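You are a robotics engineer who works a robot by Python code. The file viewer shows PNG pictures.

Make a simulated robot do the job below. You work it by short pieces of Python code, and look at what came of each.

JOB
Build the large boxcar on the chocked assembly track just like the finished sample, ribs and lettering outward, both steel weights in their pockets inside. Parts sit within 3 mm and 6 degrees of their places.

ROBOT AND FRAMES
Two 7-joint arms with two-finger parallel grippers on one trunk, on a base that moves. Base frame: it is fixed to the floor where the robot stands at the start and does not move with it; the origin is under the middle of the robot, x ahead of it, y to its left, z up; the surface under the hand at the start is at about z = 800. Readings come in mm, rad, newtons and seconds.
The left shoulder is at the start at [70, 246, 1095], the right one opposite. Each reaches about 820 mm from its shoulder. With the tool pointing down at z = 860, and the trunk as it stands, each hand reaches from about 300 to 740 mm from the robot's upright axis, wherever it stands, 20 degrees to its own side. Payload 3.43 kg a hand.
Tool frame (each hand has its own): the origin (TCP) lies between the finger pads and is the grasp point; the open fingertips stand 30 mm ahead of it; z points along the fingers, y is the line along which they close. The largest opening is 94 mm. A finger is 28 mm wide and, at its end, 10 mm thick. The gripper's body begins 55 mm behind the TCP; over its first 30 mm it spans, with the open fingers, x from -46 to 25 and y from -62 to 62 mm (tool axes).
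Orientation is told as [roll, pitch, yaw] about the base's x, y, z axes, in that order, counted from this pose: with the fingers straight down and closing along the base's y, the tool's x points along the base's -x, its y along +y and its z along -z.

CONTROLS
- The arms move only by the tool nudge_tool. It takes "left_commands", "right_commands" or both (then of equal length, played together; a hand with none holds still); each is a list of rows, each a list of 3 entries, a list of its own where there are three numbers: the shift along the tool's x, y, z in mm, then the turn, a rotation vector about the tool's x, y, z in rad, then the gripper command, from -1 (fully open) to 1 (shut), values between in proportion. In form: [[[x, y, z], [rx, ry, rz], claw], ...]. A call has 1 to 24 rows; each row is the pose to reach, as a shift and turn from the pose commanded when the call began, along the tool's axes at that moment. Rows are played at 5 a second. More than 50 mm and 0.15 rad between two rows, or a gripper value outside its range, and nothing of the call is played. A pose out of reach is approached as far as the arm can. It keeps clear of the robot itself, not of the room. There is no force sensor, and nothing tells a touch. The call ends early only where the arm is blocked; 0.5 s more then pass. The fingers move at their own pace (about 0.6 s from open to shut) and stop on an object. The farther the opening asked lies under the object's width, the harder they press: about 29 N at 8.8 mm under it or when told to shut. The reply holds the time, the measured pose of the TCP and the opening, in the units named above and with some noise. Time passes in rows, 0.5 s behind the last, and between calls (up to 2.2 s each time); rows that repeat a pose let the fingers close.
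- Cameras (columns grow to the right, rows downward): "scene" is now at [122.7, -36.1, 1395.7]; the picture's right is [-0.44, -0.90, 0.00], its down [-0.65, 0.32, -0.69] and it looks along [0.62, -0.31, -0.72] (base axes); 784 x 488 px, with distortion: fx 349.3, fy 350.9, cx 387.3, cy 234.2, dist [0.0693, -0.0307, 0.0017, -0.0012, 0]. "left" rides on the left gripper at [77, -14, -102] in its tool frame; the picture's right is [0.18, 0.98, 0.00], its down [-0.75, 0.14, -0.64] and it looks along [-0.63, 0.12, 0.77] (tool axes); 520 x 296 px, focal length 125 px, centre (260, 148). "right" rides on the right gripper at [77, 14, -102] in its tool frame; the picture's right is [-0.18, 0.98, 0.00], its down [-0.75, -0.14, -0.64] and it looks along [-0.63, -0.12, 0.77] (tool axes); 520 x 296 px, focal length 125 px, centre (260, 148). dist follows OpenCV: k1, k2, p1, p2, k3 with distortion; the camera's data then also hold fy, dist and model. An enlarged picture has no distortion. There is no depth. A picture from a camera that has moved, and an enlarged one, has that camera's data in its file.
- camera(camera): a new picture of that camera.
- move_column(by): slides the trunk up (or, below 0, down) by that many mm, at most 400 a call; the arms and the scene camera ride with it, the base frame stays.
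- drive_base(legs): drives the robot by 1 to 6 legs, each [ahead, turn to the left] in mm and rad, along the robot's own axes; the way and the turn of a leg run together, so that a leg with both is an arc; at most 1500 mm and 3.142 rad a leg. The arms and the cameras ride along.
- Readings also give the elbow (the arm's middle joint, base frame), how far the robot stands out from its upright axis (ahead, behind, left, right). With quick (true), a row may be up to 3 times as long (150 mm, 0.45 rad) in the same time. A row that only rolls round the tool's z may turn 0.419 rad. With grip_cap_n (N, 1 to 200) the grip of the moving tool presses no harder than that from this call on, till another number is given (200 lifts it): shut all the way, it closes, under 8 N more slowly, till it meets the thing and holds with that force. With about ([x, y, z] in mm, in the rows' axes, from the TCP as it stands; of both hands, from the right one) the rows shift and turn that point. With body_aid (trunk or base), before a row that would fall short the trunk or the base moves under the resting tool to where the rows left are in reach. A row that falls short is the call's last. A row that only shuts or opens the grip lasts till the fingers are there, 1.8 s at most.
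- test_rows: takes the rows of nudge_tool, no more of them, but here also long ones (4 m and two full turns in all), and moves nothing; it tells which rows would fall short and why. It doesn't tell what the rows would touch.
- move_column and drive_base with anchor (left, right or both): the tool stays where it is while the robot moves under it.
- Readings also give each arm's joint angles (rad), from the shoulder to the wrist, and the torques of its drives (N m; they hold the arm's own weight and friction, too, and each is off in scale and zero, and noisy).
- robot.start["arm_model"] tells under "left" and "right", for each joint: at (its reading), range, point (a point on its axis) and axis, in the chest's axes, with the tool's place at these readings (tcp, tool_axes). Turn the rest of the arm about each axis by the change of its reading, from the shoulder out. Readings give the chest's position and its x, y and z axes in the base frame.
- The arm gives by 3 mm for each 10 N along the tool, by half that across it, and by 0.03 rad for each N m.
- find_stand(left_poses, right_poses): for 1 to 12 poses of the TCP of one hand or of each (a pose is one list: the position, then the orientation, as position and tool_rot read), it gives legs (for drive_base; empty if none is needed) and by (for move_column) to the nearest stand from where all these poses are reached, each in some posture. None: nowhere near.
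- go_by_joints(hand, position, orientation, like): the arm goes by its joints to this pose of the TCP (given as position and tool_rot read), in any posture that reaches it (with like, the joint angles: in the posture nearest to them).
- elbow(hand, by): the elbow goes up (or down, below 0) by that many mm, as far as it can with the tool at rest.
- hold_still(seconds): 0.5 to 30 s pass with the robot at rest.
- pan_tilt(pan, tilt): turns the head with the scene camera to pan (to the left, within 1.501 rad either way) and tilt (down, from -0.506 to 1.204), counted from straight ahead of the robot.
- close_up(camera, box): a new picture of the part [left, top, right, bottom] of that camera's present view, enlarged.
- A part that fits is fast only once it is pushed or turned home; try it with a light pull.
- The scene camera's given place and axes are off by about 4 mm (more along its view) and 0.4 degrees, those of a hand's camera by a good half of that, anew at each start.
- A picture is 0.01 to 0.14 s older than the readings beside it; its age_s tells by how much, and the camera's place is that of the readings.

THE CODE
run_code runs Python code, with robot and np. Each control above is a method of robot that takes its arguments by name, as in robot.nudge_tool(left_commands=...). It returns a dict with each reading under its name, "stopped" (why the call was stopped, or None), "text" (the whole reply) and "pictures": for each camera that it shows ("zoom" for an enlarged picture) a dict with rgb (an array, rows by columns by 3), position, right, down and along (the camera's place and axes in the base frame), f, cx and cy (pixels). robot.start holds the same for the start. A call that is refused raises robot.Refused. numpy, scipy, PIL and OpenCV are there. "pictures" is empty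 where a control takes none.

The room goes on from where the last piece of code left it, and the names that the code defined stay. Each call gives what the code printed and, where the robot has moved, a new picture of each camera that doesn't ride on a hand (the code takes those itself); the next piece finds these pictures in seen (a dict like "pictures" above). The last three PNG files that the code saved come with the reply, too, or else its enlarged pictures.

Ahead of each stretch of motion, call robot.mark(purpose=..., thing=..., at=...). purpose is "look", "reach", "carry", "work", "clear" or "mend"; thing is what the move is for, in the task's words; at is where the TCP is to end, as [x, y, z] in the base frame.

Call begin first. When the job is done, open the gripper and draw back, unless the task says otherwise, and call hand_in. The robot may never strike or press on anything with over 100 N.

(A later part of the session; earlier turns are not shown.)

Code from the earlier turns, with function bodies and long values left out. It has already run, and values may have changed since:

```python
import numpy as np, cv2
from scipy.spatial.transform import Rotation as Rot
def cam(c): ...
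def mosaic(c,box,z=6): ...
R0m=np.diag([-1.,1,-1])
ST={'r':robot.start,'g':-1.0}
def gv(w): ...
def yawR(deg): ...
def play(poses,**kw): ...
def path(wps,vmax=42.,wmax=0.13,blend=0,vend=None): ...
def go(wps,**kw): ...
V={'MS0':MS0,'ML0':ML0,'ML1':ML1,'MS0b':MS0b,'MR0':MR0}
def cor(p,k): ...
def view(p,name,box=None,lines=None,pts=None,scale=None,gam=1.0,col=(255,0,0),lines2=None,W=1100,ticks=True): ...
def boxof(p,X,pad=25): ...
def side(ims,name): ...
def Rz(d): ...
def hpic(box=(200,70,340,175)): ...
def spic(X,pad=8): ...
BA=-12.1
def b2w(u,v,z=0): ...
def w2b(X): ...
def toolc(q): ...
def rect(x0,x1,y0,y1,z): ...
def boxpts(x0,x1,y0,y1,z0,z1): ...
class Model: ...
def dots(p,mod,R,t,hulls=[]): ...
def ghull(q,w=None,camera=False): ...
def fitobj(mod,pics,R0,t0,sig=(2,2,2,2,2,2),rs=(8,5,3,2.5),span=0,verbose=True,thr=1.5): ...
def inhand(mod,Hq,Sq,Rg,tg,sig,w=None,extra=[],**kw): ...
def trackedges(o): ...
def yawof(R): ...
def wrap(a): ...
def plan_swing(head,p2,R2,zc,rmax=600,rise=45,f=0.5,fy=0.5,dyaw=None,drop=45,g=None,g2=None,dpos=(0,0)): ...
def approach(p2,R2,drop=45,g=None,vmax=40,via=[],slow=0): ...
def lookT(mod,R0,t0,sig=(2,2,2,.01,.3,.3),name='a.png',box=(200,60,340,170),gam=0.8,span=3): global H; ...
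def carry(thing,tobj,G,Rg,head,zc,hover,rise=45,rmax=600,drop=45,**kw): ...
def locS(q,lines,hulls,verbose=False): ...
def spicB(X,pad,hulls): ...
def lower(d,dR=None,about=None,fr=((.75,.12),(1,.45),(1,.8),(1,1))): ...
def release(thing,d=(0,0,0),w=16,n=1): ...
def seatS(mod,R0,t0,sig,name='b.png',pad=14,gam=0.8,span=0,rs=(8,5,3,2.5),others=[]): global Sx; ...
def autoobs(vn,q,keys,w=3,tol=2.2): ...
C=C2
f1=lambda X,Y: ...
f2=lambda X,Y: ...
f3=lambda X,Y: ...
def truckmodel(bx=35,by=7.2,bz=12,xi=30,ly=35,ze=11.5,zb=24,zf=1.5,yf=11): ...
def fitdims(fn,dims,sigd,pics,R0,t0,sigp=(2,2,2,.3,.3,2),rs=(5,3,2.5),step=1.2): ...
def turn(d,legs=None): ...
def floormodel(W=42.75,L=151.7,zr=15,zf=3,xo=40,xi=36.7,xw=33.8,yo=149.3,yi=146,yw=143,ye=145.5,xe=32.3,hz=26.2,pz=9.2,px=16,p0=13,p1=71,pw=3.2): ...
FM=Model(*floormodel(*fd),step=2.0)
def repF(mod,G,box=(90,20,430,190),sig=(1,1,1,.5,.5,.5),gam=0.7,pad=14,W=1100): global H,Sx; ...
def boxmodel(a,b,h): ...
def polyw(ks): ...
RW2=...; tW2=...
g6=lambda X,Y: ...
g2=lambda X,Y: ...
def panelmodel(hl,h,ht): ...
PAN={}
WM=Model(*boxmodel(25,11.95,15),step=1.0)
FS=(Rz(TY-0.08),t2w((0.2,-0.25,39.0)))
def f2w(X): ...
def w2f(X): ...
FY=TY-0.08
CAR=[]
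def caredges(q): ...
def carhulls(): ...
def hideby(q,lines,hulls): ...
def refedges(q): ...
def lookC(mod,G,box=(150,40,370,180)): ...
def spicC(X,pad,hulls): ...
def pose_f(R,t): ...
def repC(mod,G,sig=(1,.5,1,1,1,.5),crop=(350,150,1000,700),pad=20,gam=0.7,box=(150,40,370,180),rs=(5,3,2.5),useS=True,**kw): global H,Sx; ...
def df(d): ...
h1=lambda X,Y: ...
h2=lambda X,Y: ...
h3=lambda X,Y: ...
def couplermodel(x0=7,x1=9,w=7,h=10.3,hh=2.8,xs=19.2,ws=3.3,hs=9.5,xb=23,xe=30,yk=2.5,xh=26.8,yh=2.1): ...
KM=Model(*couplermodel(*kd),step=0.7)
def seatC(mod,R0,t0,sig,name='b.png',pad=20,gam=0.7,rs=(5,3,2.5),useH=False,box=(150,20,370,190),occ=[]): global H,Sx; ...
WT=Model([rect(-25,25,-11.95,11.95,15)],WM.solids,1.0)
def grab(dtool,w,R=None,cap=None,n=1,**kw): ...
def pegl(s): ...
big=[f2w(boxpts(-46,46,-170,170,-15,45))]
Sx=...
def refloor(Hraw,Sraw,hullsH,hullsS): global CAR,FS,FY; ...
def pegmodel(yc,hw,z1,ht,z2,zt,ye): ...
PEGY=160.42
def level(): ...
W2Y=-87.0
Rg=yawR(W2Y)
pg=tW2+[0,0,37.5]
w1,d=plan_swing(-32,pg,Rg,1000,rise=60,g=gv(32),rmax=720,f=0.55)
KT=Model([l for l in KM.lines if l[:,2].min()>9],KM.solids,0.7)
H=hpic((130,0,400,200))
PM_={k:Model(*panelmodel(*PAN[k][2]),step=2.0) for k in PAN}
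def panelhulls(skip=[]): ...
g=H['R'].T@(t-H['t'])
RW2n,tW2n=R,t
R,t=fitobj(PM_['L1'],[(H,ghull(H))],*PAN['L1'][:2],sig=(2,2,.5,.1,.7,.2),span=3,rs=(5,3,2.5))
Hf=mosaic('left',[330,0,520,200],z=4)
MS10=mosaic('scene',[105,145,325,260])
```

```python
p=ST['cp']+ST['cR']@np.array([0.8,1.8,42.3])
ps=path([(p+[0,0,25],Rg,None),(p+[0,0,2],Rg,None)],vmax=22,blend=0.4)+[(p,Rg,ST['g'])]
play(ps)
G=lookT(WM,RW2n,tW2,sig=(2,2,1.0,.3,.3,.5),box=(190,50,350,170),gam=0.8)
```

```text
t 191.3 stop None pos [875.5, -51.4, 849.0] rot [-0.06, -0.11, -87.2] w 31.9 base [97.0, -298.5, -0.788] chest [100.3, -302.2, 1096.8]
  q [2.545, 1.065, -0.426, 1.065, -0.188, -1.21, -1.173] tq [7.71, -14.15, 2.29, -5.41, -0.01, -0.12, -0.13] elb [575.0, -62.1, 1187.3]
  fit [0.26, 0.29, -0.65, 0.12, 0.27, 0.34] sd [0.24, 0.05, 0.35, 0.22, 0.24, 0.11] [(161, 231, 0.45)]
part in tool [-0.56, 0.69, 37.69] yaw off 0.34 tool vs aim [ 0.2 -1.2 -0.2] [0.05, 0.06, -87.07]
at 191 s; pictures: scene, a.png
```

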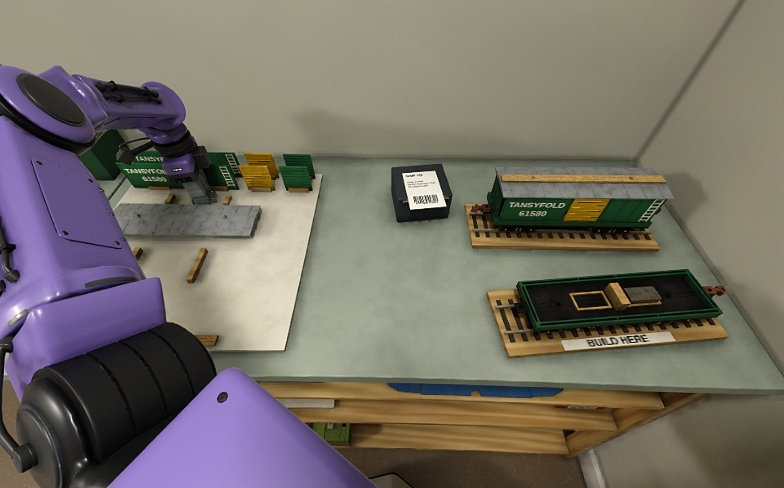

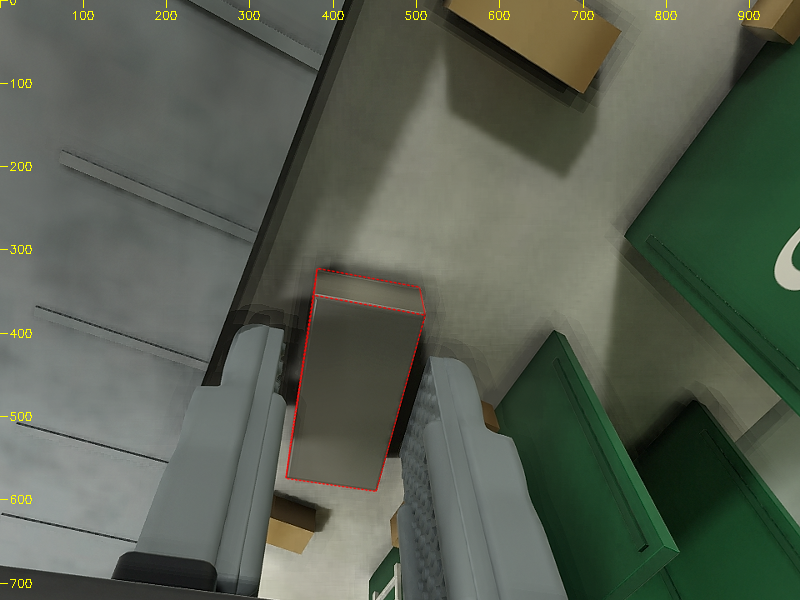

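```python
play([(ST['cp'],ST['cR'],1.0)])
H=hpic((190,50,350,170)); G=inhand(WM,H,None,R0m,(-0.56,0,37.7),(2,.5,1.0,1,1,.5),span=1.5,rs=(5,3,2.5))
Rg=yawR(FY-90)
pg=carry('second steel weight',f2w((0,41.85,3)),G,Rg,-66,1015,10,rise=95,rmax=650,f=0.55)
approach(pg+[0,0,12],Rg,drop=50,slow=3)
G,Ro,to=repC(WM,G)
```

```text
t 191.9 stop None pos [875.5, -51.3, 848.8] rot [-0.06, 0.0, -87.2] w 23.7 base [97.0, -298.5, -0.788] chest [100.2, -302.3, 1096.8]
  q [2.541, 1.065, -0.422, 1.063, -0.187, -1.211, -1.173] tq [8.24, -14.71, 1.97, -4.9, 0.05, -0.3, -0.07] elb [573.1, -63.4, 1186.5]
  fit [0.8, 0.19, -0.65, 0.29, -0.36, 0.24] sd [0.22, 0.11, 0.33, 0.45, 0.27, 0.2] [(100, 121, 0.21)]
  in hand [-1.36, 0.19, 38.35] [0.29, -0.36, 0.24]
robot frame: from [369.2 725.5 849. ] mid [ 445.9  460.9 1015. ] to [508.6 244.4 897.1] yaw -42 by 25 turn -33.0
t 194.8 stop None pos [741.9, -294.5, 1016.2] rot [0.17, -0.06, -74.54] w 23.7 base [97.0, -298.5, -0.788] chest [99.8, -300.7, 1095.6]
  q [2.836, 0.216, -0.459, 1.751, 0.271, -1.197, -0.656] tq [11.55, -7.71, -0.34, -6.35, 0.07, -0.3, -0.05] elb [454.9, -200.0, 1354.7]
t 196.9 stop None pos [643.8, -645.6, 1014.0] rot [0.11, 0.0, -107.66] w 23.7 base [98.1, -300.3, -1.362] chest [100.2, -300.8, 1095.6]
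  q [2.834, 0.218, -0.459, 1.747, 0.271, -1.199, -0.656] tq [11.19, -7.96, -0.56, -6.41, 0.05, -0.26, -0.05] elb [451.4, -412.9, 1352.2]
  bench u,v [ 161.  -273.1] heading -66.06
  reading - aim [ 1.6 -1.3 -1. ]
t 199.4 stop None pos [443.4, -750.8, 910.2] rot [0.06, -0.06, -95.23] w 23.7 base [98.1, -300.3, -1.36] chest [99.3, -301.2, 1095.4]
  q [2.55, -0.147, -0.093, 1.789, 0.487, -0.911, -0.23] tq [14.69, 0.11, -2.97, -4.89, -0.02, -0.17, -0.1] elb [355.1, -506.1, 1319.4]
  fit [1.06, 0.85, -0.81, 0.07, -0.1, 0.08] sd [0.12, 0.25, 0.09, 0.09, 0.04, 0.03] [(510, 515, 0.16)]
tool [-1.15, 42.49, 53.77] tilt [0.08, 0.09, -89.82] reading off [ 1.2  1.  -0.8] vs aim [-1.  -0.6  0.4]
  fit [-1.22, -0.1, 1.8, 0.18, 0.45, -0.2] sd [0.15, 0.11, 0.21, 0.42, 0.2, 0.19] [(91, 121, 0.18), (50, 95, 0.37)]
PART [-1.03, 42.42, 17.2] [0.55, 0.18, -89.78] in hand [-0.13, 0.07, 36.57]
at 199 s; pictures: scene, a.png
```

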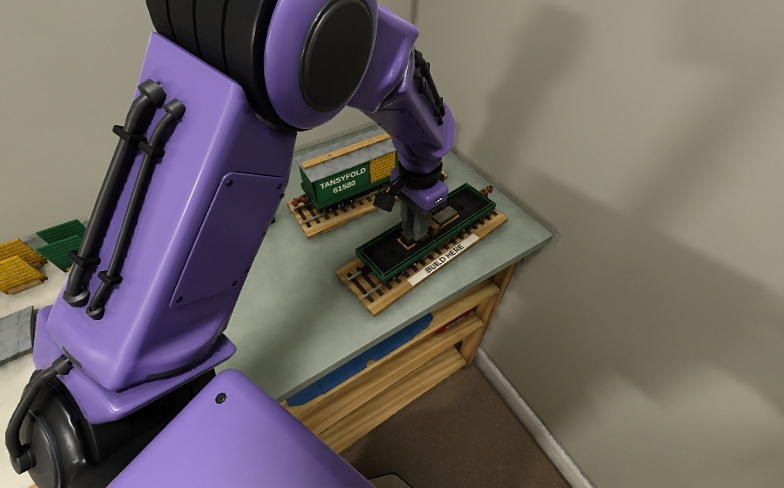

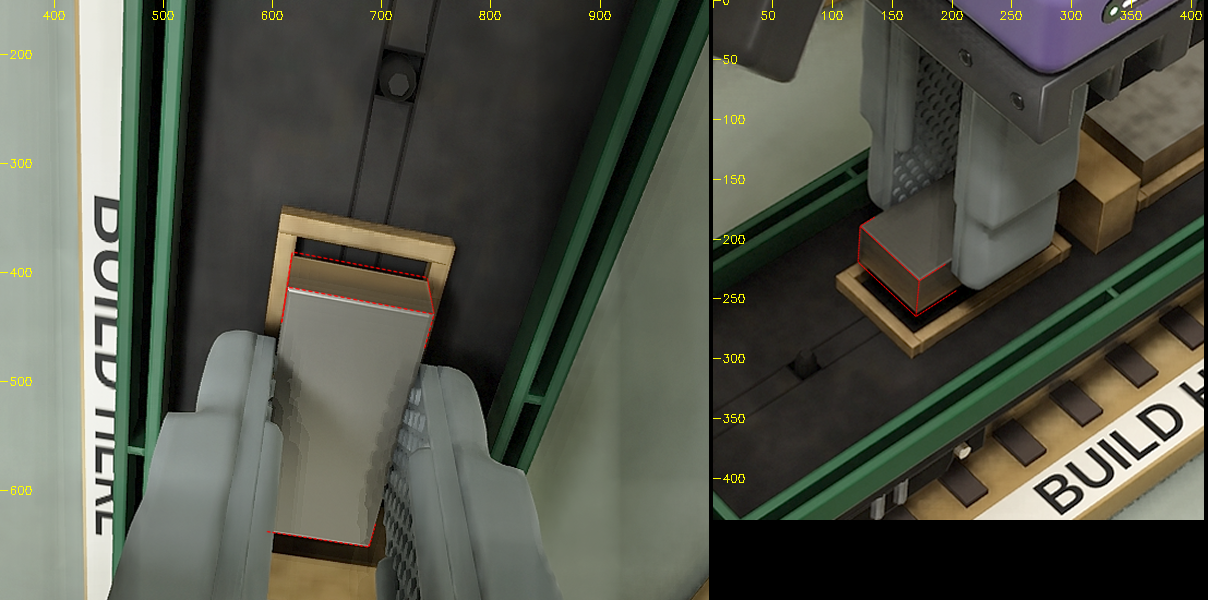

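```python
Ro,to=fitobj(WM,[(H,ghull(H)),(Sx,ghull(H,None,True))],Ro,to,sig=(2,.5,2,1,1,.5),rs=(3,2.5,2)); G=(H['R'].T@Ro,H['R'].T@(to-H['t'])); print(*pose_f(Ro,to),G[1])
e=np.array([0,41.85,9.0])-w2f(to); e[:2]*=0.9
lower(df(e),fr=((.9,.2),(1,.6),(1,1)))
G,Ro,to=repC(WM,G,sig=(.5,.3,.5,.5,.5,.5),rs=(3,2.5))
```

```text
fit [-0.16, -0.04, 0.2, 0.16, 0.15, -0.01] sd [0.14, 0.1, 0.2, 0.39, 0.2, 0.18] [(98, 120, 0.14), (49, 97, 0.28)]
[-1.07, 42.58, 17.41] [0.71, 0.33, -89.79] [ 0.   0.  36.4]
t 200.3 stop None pos [445.0, -750.6, 902.2] rot [0.06, -0.06, -95.23] w 23.7 base [98.1, -300.3, -1.36] chest [99.4, -301.1, 1095.4]
  q [2.529, -0.143, -0.094, 1.782, 0.482, -0.892, -0.237] tq [14.27, 0.36, -2.95, -5.29, -0.06, -0.14, -0.13] elb [357.2, -511.5, 1314.4]
  fit [-1.24, 0.33, -0.17, -0.03, -0.18, 0.1] sd [0.11, 0.24, 0.08, 0.09, 0.04, 0.03] [(498, 498, 0.15)]
tool [0.42, 41.72, 45.87] tilt [0.09, 0.08, -89.81] reading off [-0.9  0.3 -0.2] vs aim [-0.4 -0.7  0.9]
  fit [0.08, 0.02, -0.07, 0.01, -0.06, -0.0] sd [0.11, 0.08, 0.17, 0.29, 0.18, 0.17] [(116, 121, 0.11), (47, 98, 0.58)]
PART [0.53, 41.73, 9.45] [0.73, 0.27, -89.78] in hand [-0.04, 0.05, 36.43]
at 200 s; pictures: scene, a.png
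```

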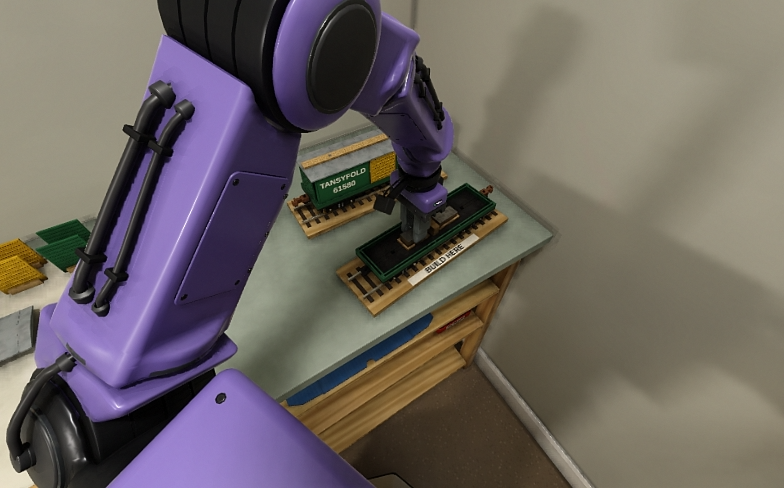

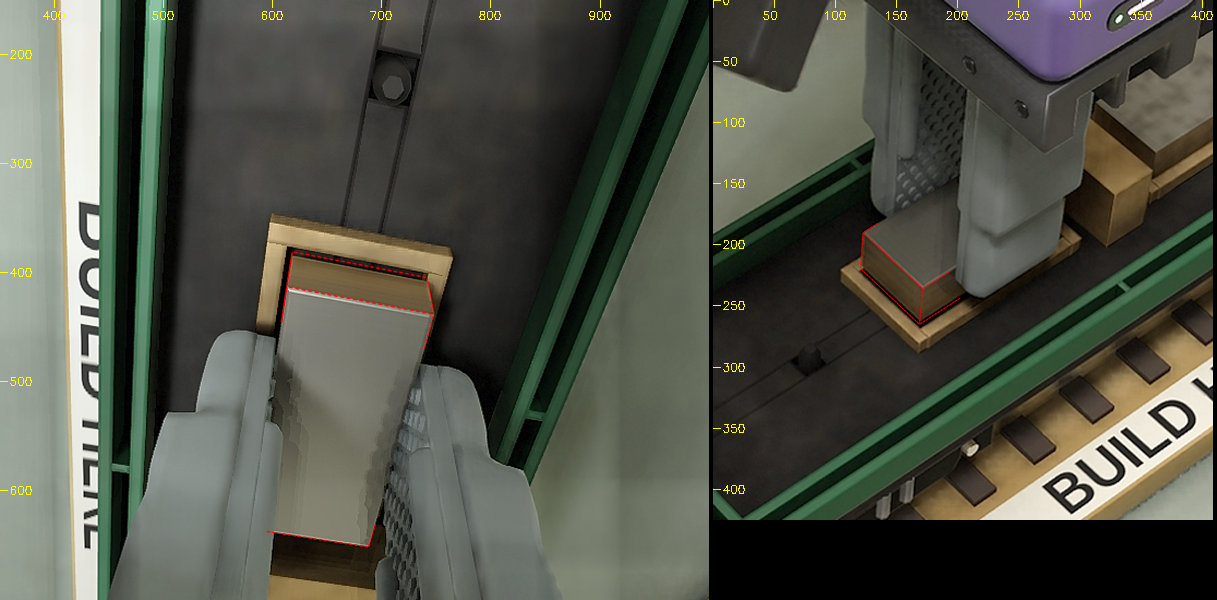

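```python
lower(df((-0.4,0.1,-5.8)),fr=((1,.25),(1,.65),(1,1)))
G,Ro,to=repC(WM,G,sig=(.5,.3,.5,.5,.5,.5),rs=(3,2.5),useS=False)
side([view(C['MS6'],None,(940,540,1130,670),W=700,gam=0.5),view(cor(MS10,'S'),None,(790,220,990,290),W=800,gam=0.6)],'b.png')
```

```text
t 201.1 stop None pos [444.9, -749.7, 897.6] rot [-0.06, 0.06, -95.23] w 23.7 base [98.1, -300.3, -1.36] chest [99.3, -300.8, 1095.5]
  q [2.519, -0.143, -0.093, 1.785, 0.48, -0.878, -0.243] tq [12.54, 0.14, -2.44, -4.24, -0.01, -0.12, -0.14] elb [355.3, -516.8, 1309.6]
  fit [-0.43, -0.18, 0.57, -0.03, -0.11, 0.12] sd [0.11, 0.24, 0.08, 0.08, 0.04, 0.03] [(482, 483, 0.15)]
tool [-0.63, 42.5, 40.76] tilt [0.07, 0.12, -89.84] reading off [-0.2 -0.2  0.6] vs aim [-1.  -0.1  1.6]
  fit [0.12, 0.08, -0.18, -0.01, -0.02, -0.05] sd [0.2, 0.1, 0.27, 0.35, 0.24, 0.18] [(88, 120, 0.11)]
PART [-0.45, 42.41, 4.15] [0.71, 0.29, -89.86] in hand [-0.17, 0.13, 36.61]
at 201 s; pictures: scene, a.png, b.png
```

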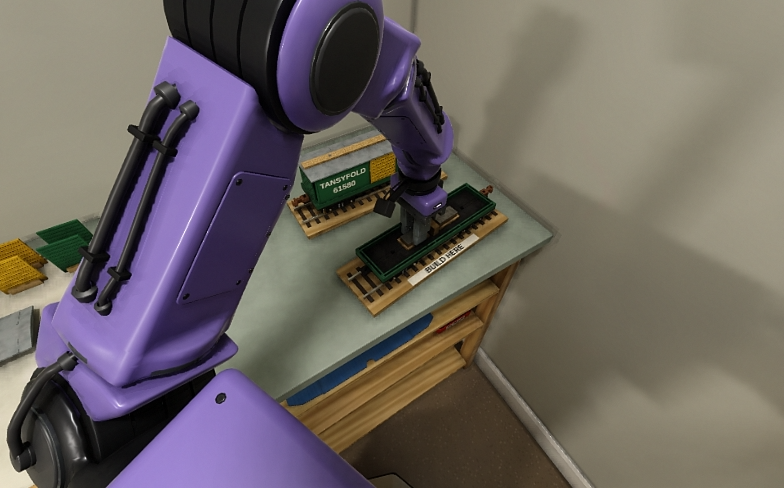

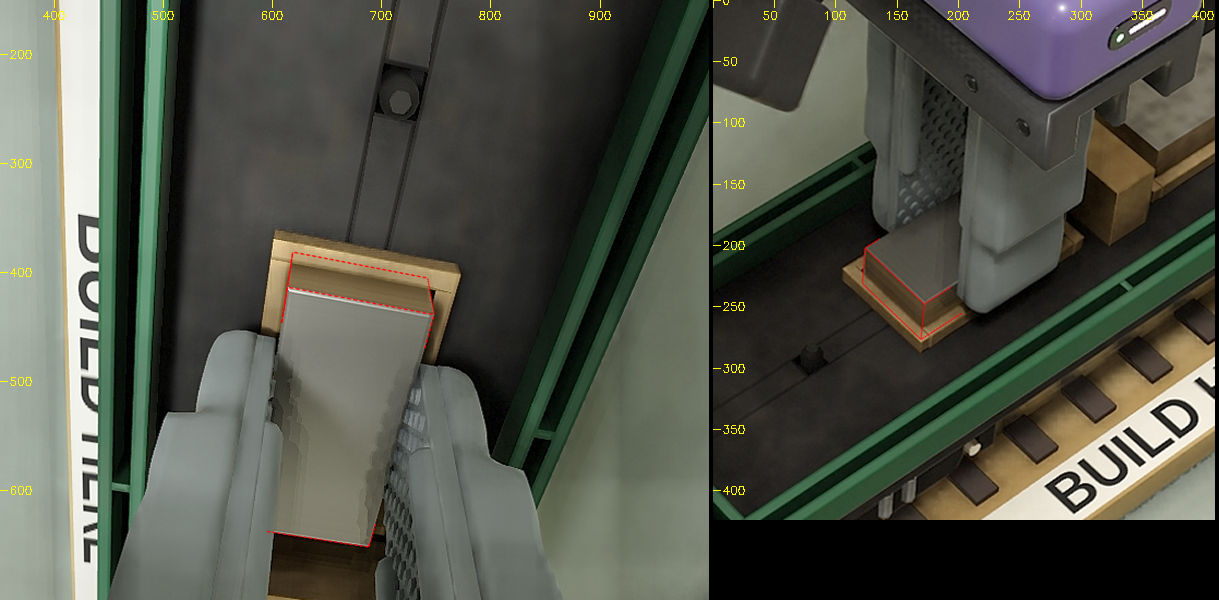

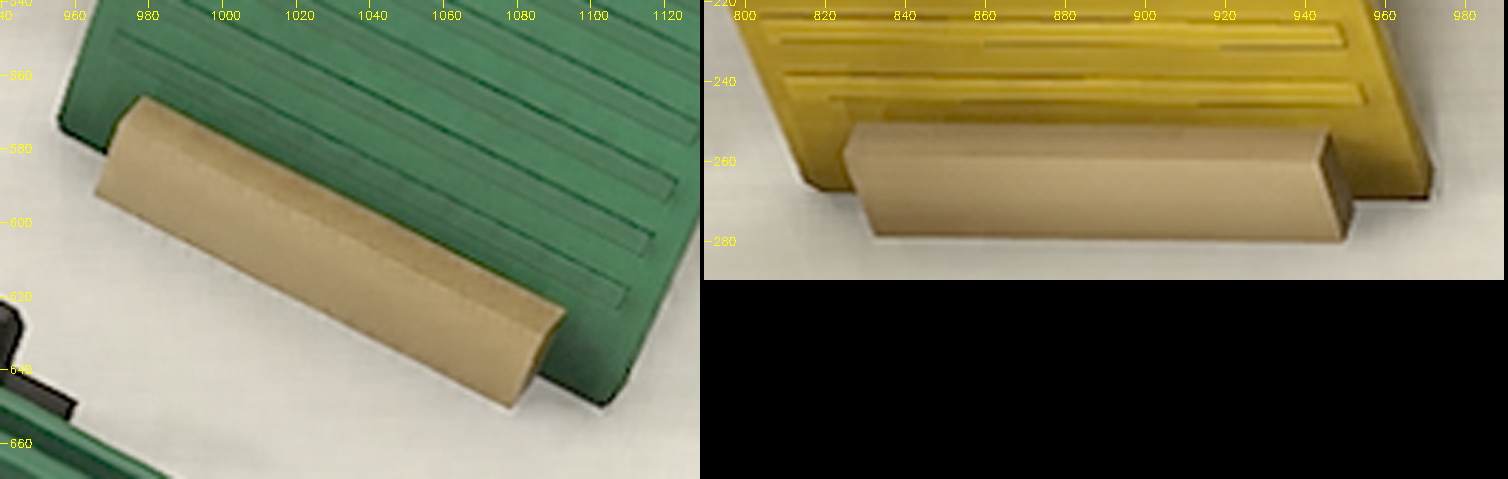

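```python
release('second steel weight',w=32)
def panelgoal(k,yaw):
    t=PAN[k][1].copy(); return t+[0,0,78]+b2w(-0.3,0),yawR(yaw)
pg,Rg=panelgoal('E1',BA+90)
w1,d=plan_swing(-33,pg,Rg,990,rise=50,g=gv(20),rmax=640,f=0.5)
robot.mark(purpose='reach',thing='first end wall',at=pg.tolist())
go(w1,blend=0.8,wmax=0.14)
R,t=seatC(WT,Rz(FY-90),f2w((0,42,4)),(.4,.4,1.5,1,1,1)); CAR.append((WM,R,t))
Hq=cor(cam('left'),'L'); Hq['t'],Hq['R']=toolc(Hq)
refloor(None,spic(big,10),[],ghull(Hq,None,True))
turn(d)
approach(pg+b2w(-0.5,0.3,0),Rg,drop=50,g=gv(20),slow=3)
G=lookT(PM_['E1'],*PAN['E1'][:2],sig=(2,2,1.0,.2,1,.4),box=(170,30,370,190),gam=0.7)
```

```text
t 201.9 stop None pos [443.8, -751.1, 894.7] rot [-0.06, 0.06, -95.34] w 32.4 base [98.1, -300.3, -1.36] chest [99.4, -300.9, 1095.4]
  q [2.515, -0.143, -0.091, 1.785, 0.478, -0.874, -0.244] tq [14.46, -0.04, -2.65, -4.85, 0.07, -0.31, -0.04] elb [357.2, -517.8, 1308.9]
robot frame: from [510.8 245.5 894.9] mid [501.7 397.4 990. ] to [520.5 571.4 889.8] yaw -17 by 140 turn 33.0
t 205.0 stop None pos [590.0, -709.4, 989.8] rot [-0.11, 0.06, -25.21] w 20.4 base [98.1, -300.3, -1.36] chest [99.4, -301.0, 1095.5]
  q [2.58, -0.099, -0.513, 1.672, 0.737, -1.222, 0.648] tq [12.94, -2.84, -4.08, -5.72, -0.02, -0.17, -0.12] elb [377.1, -494.1, 1328.5]
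  fit [-0.05, -0.09, -0.51, 0.63, -0.14, 0.01] sd [0.28, 0.28, 0.43, 0.39, 0.3, 0.27] [(144, 144, 0.08)]
SEAT [-0.09, 42.05, 3.49] [0.57, -0.04, -89.99]
  fit [-0.03, 0.0, 0.05, -0.05, -0.03, -0.05] sd [0.03, 0.05, 0.05, 0.02, 0.02, 0.02] [(1651, 1722, 0.14)]
floor on track [0.5, 0.31, 39.14] -0.42
t 207.3 stop None pos [734.8, -376.5, 991.0] rot [-0.06, 0.17, 7.62] w 20.4 base [102.4, -297.3, -0.795] chest [99.7, -300.6, 1095.5]
  q [2.58, -0.096, -0.511, 1.672, 0.735, -1.223, 0.648] tq [13.86, -3.79, -3.93, -5.35, 0.06, -0.21, -0.1] elb [439.9, -312.3, 1330.1]
  bench u,v [ 160.5 -273. ] heading -33.09
  reading - aim [-0.3 -0.1  1. ]
t 210.8 stop None pos [869.3, -265.5, 890.2] rot [-0.06, 0.06, 78.04] w 20.4 base [102.4, -297.3, -0.795] chest [100.9, -302.9, 1093.9]
  q [2.105, 0.25, -0.749, 1.175, 0.949, -1.271, 1.58] tq [16.11, -6.09, -4.87, -4.71, 0.03, -0.1, -0.12] elb [564.8, -288.7, 1217.7]
  fit [2.2, 0.08, 1.05, 0.01, -0.56, 0.17] sd [0.18, 0.48, 0.74, 0.19, 0.13, 0.11] [(129, 149, 0.29)]
part in tool [-0.85, -2.22, 76.62] yaw off 0.17 tool vs aim [ 0.5 -0.9 -0.3] [-0.07, 0.18, 77.88]
at 211 s; pictures: scene, b.png, a.png
```

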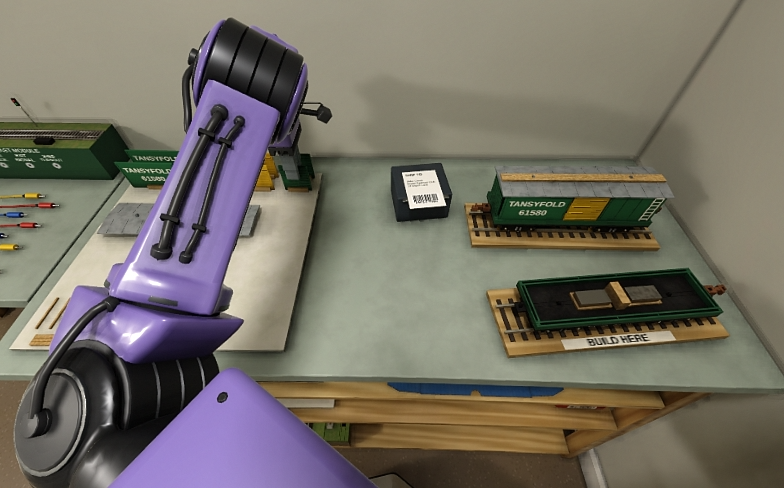

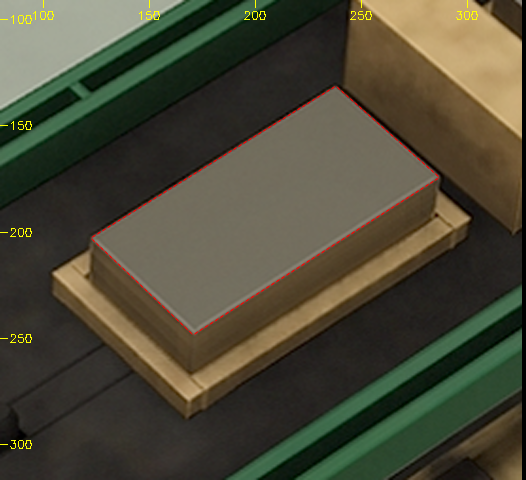

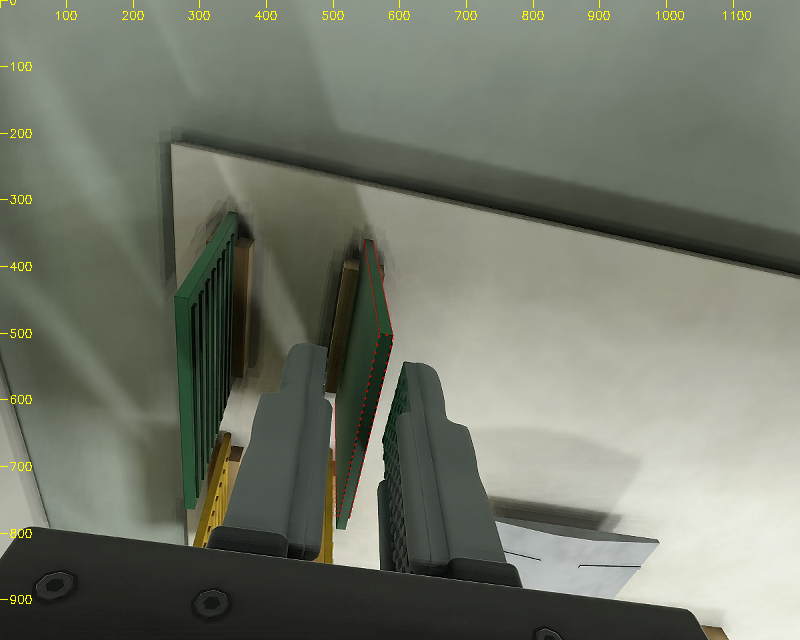

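```python
grab((-0.5,-1.9,0),14,R=Rg)
Gp=(Rg.T@Rz(BA),np.array([-0.3,0,77.5]))
H=hpic((170,30,370,190)); G=inhand(PM_['E1'],H,None,Gp[0],Gp[1],(1,2,1,.5,1.5,.5),span=1.5,rs=(5,3,2.5))
Rg=yawR(FY); pg=f2w((0,147.7,3))-Rg@G[1]
w1,d=plan_swing(-56,pg,Rg,1030,rise=70,rmax=620,f=0.45)
robot.mark(purpose='carry',thing='first end wall',at=pg.tolist())
go(w1,blend=0.8,wmax=0.14)
H=hpic((220,60,306,170)); G=inhand(PM_['E1'],H,None,G[0],G[1],(1,2,1,.5,1.5,.5),rs=(5,3,2.5))
Ro,to=H['R']@G[0],H['t']+H['R']@G[1]
Sx=spic(PM_['E1'].hulls(Ro,to),6)
side([view(H,None,None,dots(H,PM_['E1'],Ro,to,ghull(H)),W=900,gam=0.6),view(H,None,boxof(H,[np.array([[0,-32,0],[0,-32,8]])@Ro.T+to],22),W=600,gam=0.6),view(Sx,None,None,None,W=800,gam=0.6)],'a.png')
```

```text
t 211.4 stop None pos [872.4, -266.5, 890.8] rot [-0.06, 0.06, 78.04] w 1.7 base [102.4, -297.3, -0.795] chest [100.4, -303.0, 1093.9]
  q [2.1, 0.255, -0.747, 1.161, 0.949, -1.279, 1.587] tq [15.48, -5.84, -4.93, -4.34, -0.04, -0.21, -0.12] elb [563.7, -288.6, 1212.8]
  fit [0.25, 0.32, -0.14, 0.05, -0.07, 0.02] sd [0.36, 0.76, 0.94, 0.45, 0.18, 0.48] [(64, 77, 0.23)]
  in hand [-0.62, -0.25, 77.64] [0.05, -0.07, 0.02]
robot frame: from [518.  574.5 889.8] mid [ 476.2  397.  1030. ] to [449.4 200.1 936.1] yaw 123 by -60 turn -22.9
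t 213.7 stop None pos [716.7, -361.9, 1029.2] rot [-0.23, -0.23, 47.9] w 1.7 base [102.4, -297.3, -0.795] chest [99.6, -301.5, 1095.9]
  q [2.639, -0.222, -0.618, 1.735, 0.876, -1.34, 1.29] tq [12.68, -2.24, -4.66, -5.18, 0.11, -0.18, -0.13] elb [403.5, -322.2, 1334.6]
  fit [-0.21, 0.48, -0.28, 0.06, 0.09, -0.1] sd [0.35, 0.74, 0.93, 0.44, 0.16, 0.48] [(75, 77, 0.17)]
  in hand [-1.1, -0.04, 77.92] [0.06, 0.09, -0.1]
at 214 s; pictures: scene, a.png
```

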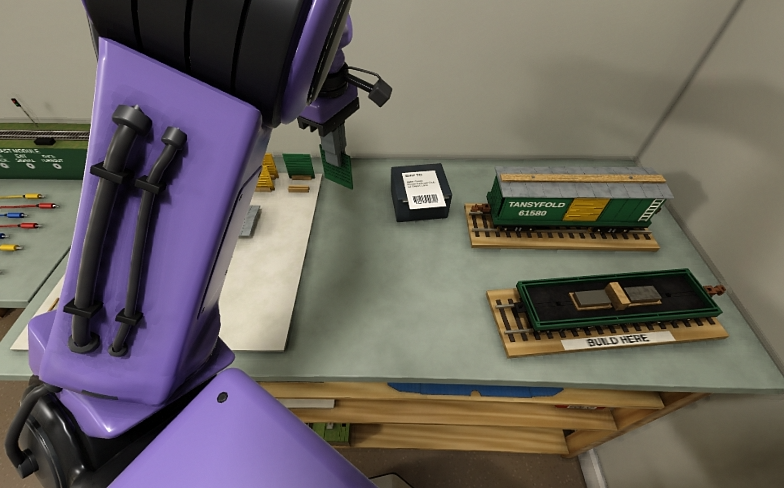

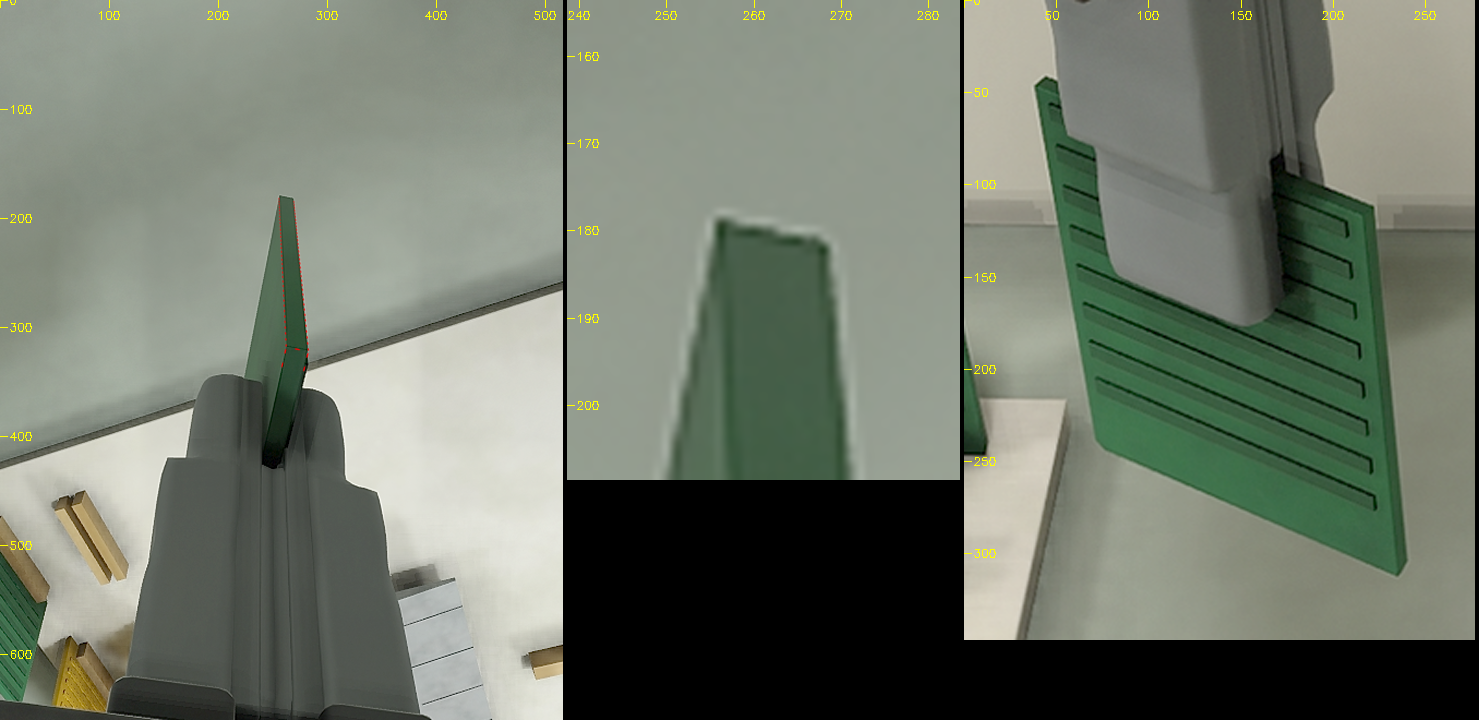

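```python
def panelmodel(hl,h,ht,zc=3.0,cl=1.0,ct=0.9):
    ln=[rect(-ht,ht,-hl,hl,h),rect(-ht,ht,-hl,hl,zc),rect(-ht+ct,ht-ct,-hl+cl,hl-cl,0)]+[[(a*ht,b*hl,zc),(a*ht,b*hl,h)] for a in (-1,1) for b in (-1,1)]
    return ln,[np.vstack([boxpts(-ht,ht,-hl,hl,zc,h),boxpts(-ht+ct,ht-ct,-hl+cl,hl-cl,0,zc)])]
turn(d)
approach(pg+[0,0,12+5],Rg,drop=35,slow=3,vmax=35)
H=lookC(PM_['E1'],G,(150,30,400,180)); Ro,to=H['R']@G[0],H['t']+H['R']@G[1]
Sx=spicC(PM_['E1'].hulls(Ro,to),20,PM_['E1'].hulls(Ro,to)+ghull(H,None,True))
Ro,to,dm=fitdims(panelmodel,[31.85,76,1.55,3,1,0.9],[.3,.5,.15,1,.5,.3],[(H,ghull(H)),(Sx,ghull(H,None,True))],Ro,to,sigp=(1,1,1,.5,.5,.5),rs=(4,3,2,1.6),step=1.0)
print(*pose_f(Ro,to)); EM=Model(*panelmodel(*dm),1.0)
side([view(H,None,boxof(H,EM.hulls(Ro,to),70),dots(H,EM,Ro,to,ghull(H)),W=1000,gam=0.6),view(Sx,None,None,dots(Sx,EM,Ro,to,ghull(H,None,True)),W=1000,gam=0.6)],'a.png')
```

```text
t 215.7 stop None pos [643.5, -601.1, 1029.1] rot [-0.17, -0.11, 24.81] w 1.7 base [101.7, -300.5, -1.198] chest [101.2, -303.3, 1095.2]
  q [2.641, -0.218, -0.618, 1.735, 0.876, -1.342, 1.29] tq [12.01, -2.99, -5.12, -5.7, 0.06, -0.12, -0.04] elb [367.4, -439.1, 1333.5]
  bench u,v [ 162.5 -275.3] heading -56.24
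  reading - aim [-2.6 -0.  -0.9]
t 218.2 stop None pos [454.5, -642.6, 952.2] rot [-0.06, 0.0, -5.33] w 1.7 base [101.7, -300.5, -1.198] chest [101.6, -303.2, 1094.7]
  q [2.822, -0.188, 0.033, 2.026, 0.482, -0.93, 1.271] tq [10.82, 1.46, -2.5, -4.71, -0.01, -0.13, -0.11] elb [345.3, -405.1, 1356.3]
  fit [-0.76, 0.77, -0.12, -0.08, 0.0, 0.04] sd [0.11, 0.2, 0.09, 0.05, 0.03, 0.02] [(1023, 1109, 0.16)]
tool [0.42, 150.02, 96.12] tilt [-0.07, 0.18, 0.05] reading off [-0.8  0.6 -0.1] vs aim [ 0.9  2.3 -1.5]
  fit [-0.08, 0.04, -0.58, 0.15, 0.04, 0.04, 31.8, 75.86, 1.56, 2.44, 0.98, 1.02] sd [0.06, 0.14, 0.38, 0.14, 0.06, 0.11, 0.14, 0.39, 0.03, 0.41, 0.37, 0.17] [(166, 191, 0.17), (247, 291, 0.08)]
[1.31, 149.97, 17.62] [0.08, -0.01, -89.99]
at 218 s; pictures: scene, a.png
```

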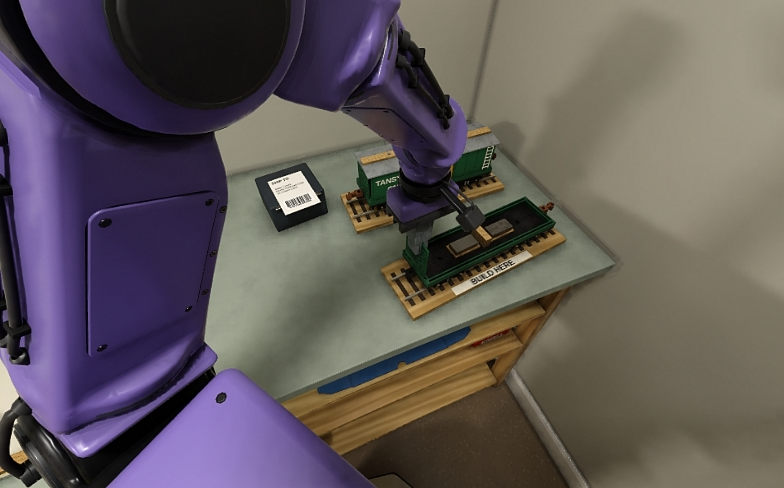

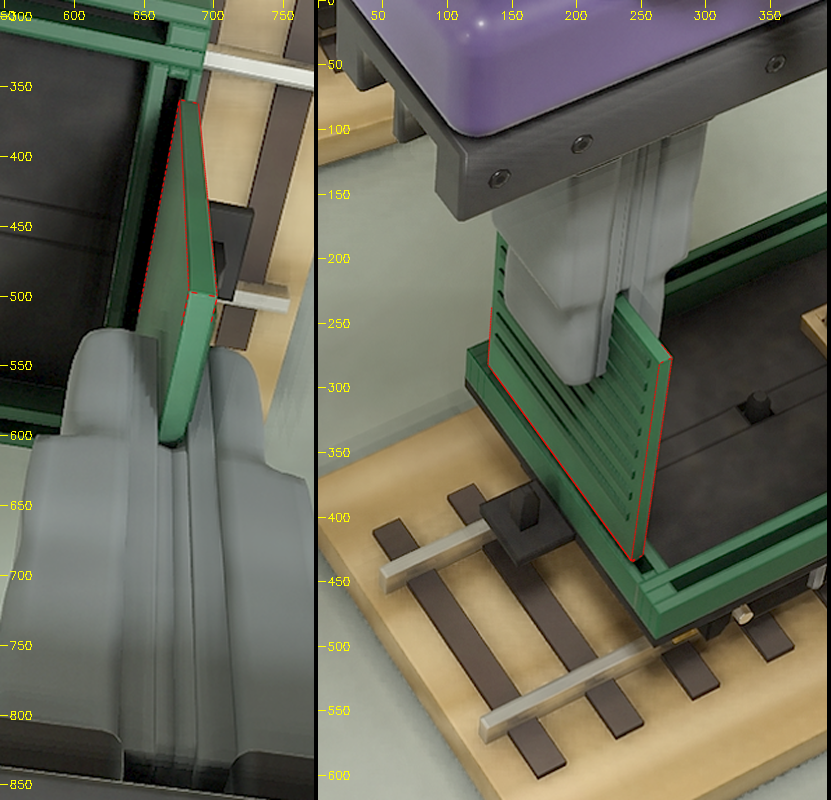

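```python
G=(H['R'].T@Ro,H['R'].T@(to-H['t']))
def repP(mod,G,box=(150,30,400,180),sig=(.4,.4,.4,.3,.4,.3),useS=True,below=True,name='a.png',rs=(3,2,1.6)):
    global H,Sx
    H=lookC(mod,G,box); Ro,to=H['R']@G[0],H['t']+H['R']@G[1]
    Sx=spicC(mod.hulls(Ro,to),20,mod.hulls(Ro,to)+ghull(H,None,True))
    zc=15.3-w2f(to)[2]; keep=mod.P[:,2]>zc
    m2=Model(mod.lines,mod.solids); m2.P,m2.T=mod.P[keep],mod.T[keep]
    def occl(q): 
        o_=np.array(q['position']); dq=np.linalg.norm(to-o_)
        return [h for h in carhulls() if np.linalg.norm(h.mean(0)-o_)<dq+10 and np.ptp(h[:,2])>50]
    pics=[(H,ghull(H)+occl(H))]+([(Sx,ghull(H,None,True)+occl(Sx))] if useS else [])
    Ro,to=fitobj(m2,pics,Ro,to,sig=sig,rs=rs); G=(H['R'].T@Ro,H['R'].T@(to-H['t']))
    print('PART',*pose_f(Ro,to),'in hand',G[1].round(2).tolist())
    side([view(H,None,boxof(H,mod.hulls(Ro,to),60),dots(H,m2,Ro,to,ghull(H)+occl(H)),W=800,gam=0.6),view(Sx,None,None,dots(Sx,m2,Ro,to,ghull(H,None,True)+occl(Sx)),W=750,gam=0.6)],name)
    return G,Ro,to
lower(df((-1.1,-1.9,-1.6)),fr=((.6,.3),(1,.8),(1,1)))
G,Ro,to=repP(EM,G)
```

```text
t 219.0 stop None pos [452.3, -643.9, 951.4] rot [-0.06, 0.0, -5.33] w 1.7 base [101.7, -300.5, -1.198] chest [101.5, -303.2, 1094.7]
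  q [2.819, -0.192, 0.037, 2.023, 0.483, -0.929, 1.272] tq [10.47, 1.34, -2.62, -5.07, -0.02, -0.12, -0.12] elb [346.8, -406.7, 1352.0]
  fit [-0.02, 0.6, -1.14, -0.0, 0.15, 0.11] sd [0.11, 0.2, 0.09, 0.05, 0.03, 0.02] [(1019, 1082, 0.16)]
tool [-1.37, 148.47, 94.9] tilt [-0.02, 0.18, 0.06] reading off [-0.3  0.6 -1.1] vs aim [ 0.2  2.7 -1.1]
  fit [-0.02, 0.09, 0.04, -0.06, -0.06, 0.07] sd [0.05, 0.1, 0.14, 0.12, 0.06, 0.09] [(171, 192, 0.19), (239, 293, 0.09)]
PART [-0.4, 148.5, 16.44] [0.01, -0.02, -89.91] in hand [-1.23, 0.06, 78.46]
at 219 s; pictures: scene, a.png
```

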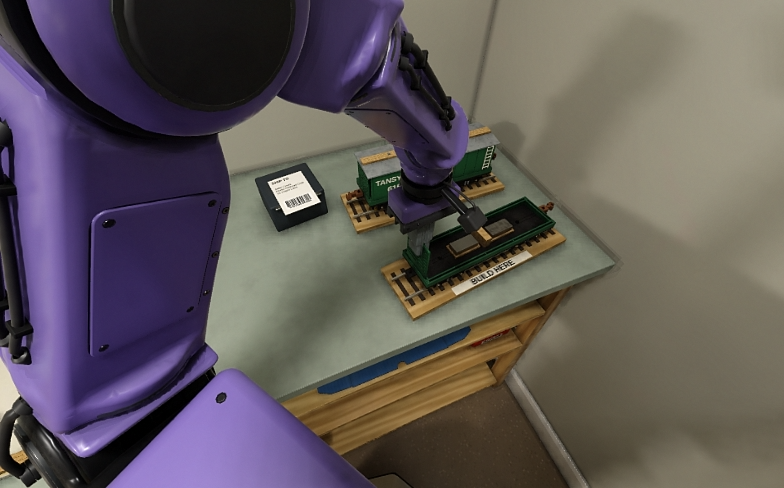

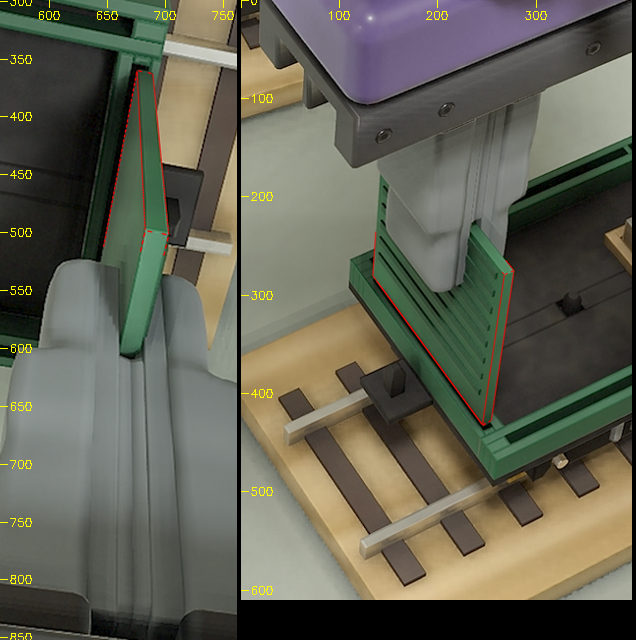

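```python
lower(df((0.35,-0.85,-4.6)),fr=((1,.1),(1,.5),(1,1)))
level()
G,Ro,to=repP(EM,G)
```

```text
t 219.9 stop None pos [452.9, -645.0, 945.8] rot [0.11, 0.06, -5.39] w 1.7 base [101.7, -300.5, -1.198] chest [101.5, -303.0, 1094.7]
  q [2.801, -0.194, 0.037, 2.018, 0.482, -0.92, 1.271] tq [10.63, 1.52, -2.48, -5.6, 0.12, -0.05, -0.1] elb [347.3, -410.0, 1351.2]
floor pitch -0.1
  fit [-0.55, 1.08, -0.55, -0.12, -0.06, -0.02] sd [0.11, 0.2, 0.09, 0.05, 0.03, 0.02] [(1007, 1076, 0.15)]
tool [-0.71, 147.26, 90.52] tilt [0.1, 0.13, 0.1] reading off [-0.4  0.9 -0.5] vs aim [ 0.5  2.3 -0.9]
  fit [-0.01, 0.08, -0.12, 0.1, 0.02, 0.02] sd [0.09, 0.12, 0.29, 0.14, 0.08, 0.13] [(124, 152, 0.2), (113, 164, 0.07)]
PART [0.43, 147.47, 11.94] [0.17, 0.11, -89.85] in hand [-1.31, 0.08, 78.58]
at 220 s; pictures: scene, a.png
```

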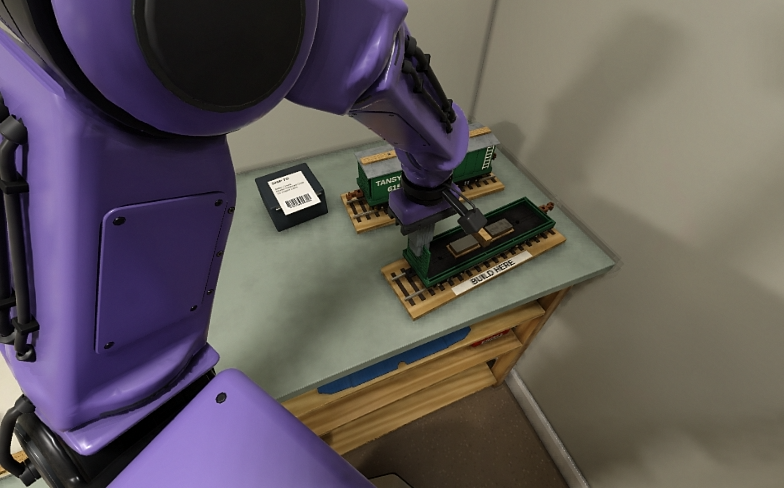

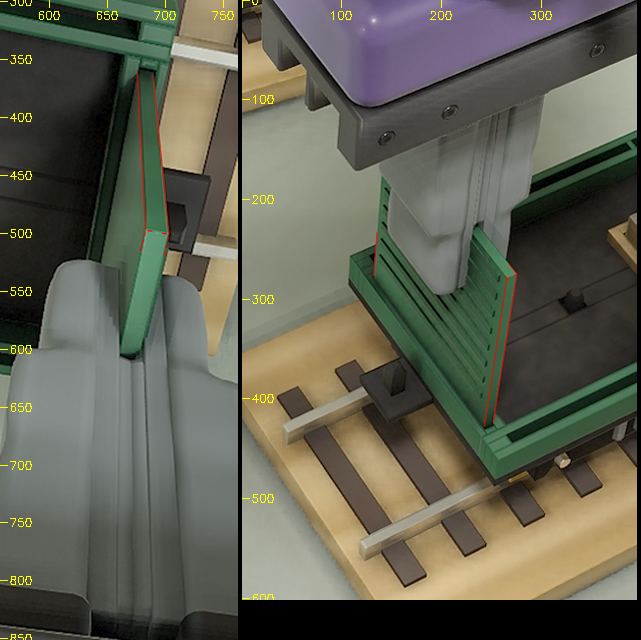

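```python
lower(df((-0.3,0.15,-8.7)),fr=((1,.25),(1,.6),(1,.88),(1,1)))
G,Ro,to=repP(EM,G)
def floorS():
    Hq=cor(cam('left'),'L'); Hq['t'],Hq['R']=toolc(Hq); hl=ghull(Hq,None,True)
    q=spic(big,10); q=locS(q,hideby(q,trackedges(q['position']),[f2w(boxpts(-46,46,-192,192,-26,25))]+carhulls()),hl)
    R,t=fitobj(FM,[(q,hl+carhulls())],*FS,sig=(1,1,.3,1,1,1),rs=(5,3,2.5),verbose=False); print('floor moved',*pose_f(R,t))
floorS()
```

```text
t 220.8 stop None pos [452.7, -645.0, 938.8] rot [-0.11, 0.06, -5.44] w 1.7 base [101.7, -300.5, -1.198] chest [101.4, -303.0, 1094.8]
  q [2.786, -0.194, 0.037, 2.021, 0.478, -0.892, 1.258] tq [9.72, 1.48, -2.05, -4.59, 0.15, 0.03, -0.1] elb [349.1, -415.6, 1351.1]
  fit [0.06, 1.94, -1.31, -0.05, 0.04, 0.09] sd [0.1, 0.23, 0.1, 0.06, 0.03, 0.02] [(946, 1013, 0.15)]
tool [-0.81, 147.33, 82.89] tilt [-0.08, 0.18, 0.07] reading off [-0.   1.8 -1.3] vs aim [0.7 2.2 0.1]
  fit [-0.01, -0.05, 0.02, 0.05, 0.05, 0.01] sd [0.1, 0.13, 0.28, 0.14, 0.09, 0.16] [(118, 138, 0.18), (102, 142, 0.07)]
PART [0.21, 147.31, 4.32] [0.17, -0.01, -89.87] in hand [-1.26, 0.09, 78.56]
floor moved [-0.21, -0.19, 0.23] [-0.05, 0.08, -0.03]
at 221 s; pictures: scene, a.png
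```

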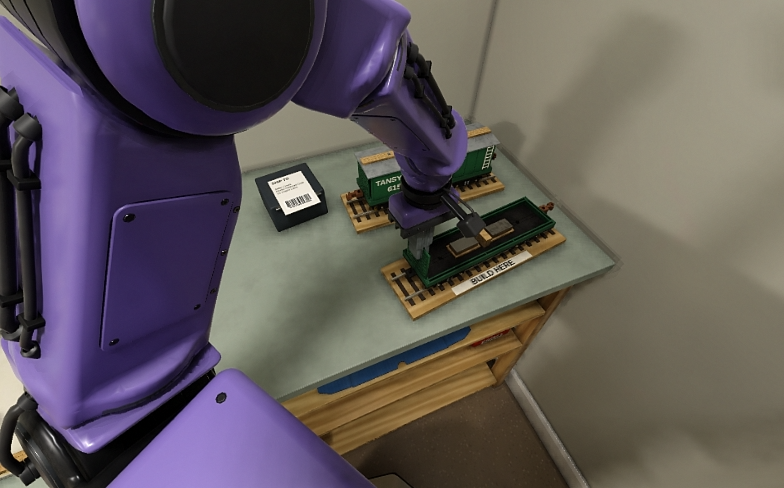

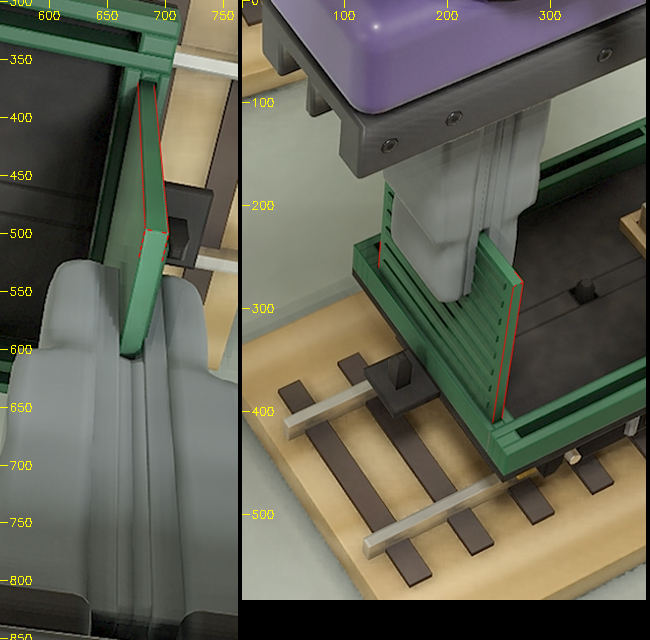

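```python
import inspect
robot.mark(purpose='work',thing='end wall',at=(ST['cp']+[0,0,-2.2]).tolist())
r=lower(np.array([0,0,-2.2]),fr=((1,.5),(1,1)))
print(r['left_joint torques'])
G,Ro,to=repP(EM,G)
level()
```

```text
t 221.5 stop None pos [452.6, -644.9, 938.7] rot [-0.11, 0.06, -5.44] w 1.7 base [101.7, -300.5, -1.198] chest [99.1, -302.4, 1094.6]
  q [2.784, -0.192, 0.037, 2.021, 0.478, -0.89, 1.258] tq [7.89, 1.28, -1.85, -3.46, 0.08, 0.06, -0.13] elb [349.1, -415.6, 1351.1]
[7.89, 1.28, -1.85, -3.46, 0.08, 0.06, -0.13]
  fit [0.07, 1.9, -1.26, -0.04, 0.07, 0.09] sd [0.1, 0.23, 0.11, 0.06, 0.03, 0.02] [(947, 1012, 0.16)]
tool [-0.81, 147.39, 82.86] tilt [-0.14, 0.18, 0.07] reading off [-0.   1.8 -1.3] vs aim [0.7 2.3 2.3]
  fit [0.0, 0.01, 0.03, 0.02, -0.0, 0.0] sd [0.11, 0.13, 0.28, 0.14, 0.09, 0.16] [(108, 138, 0.19), (104, 142, 0.06)]
PART [0.21, 147.28, 4.33] [0.19, -0.08, -89.87] in hand [-1.27, 0.09, 78.53]
floor pitch 0.1
at 221 s; pictures: scene, a.png
```

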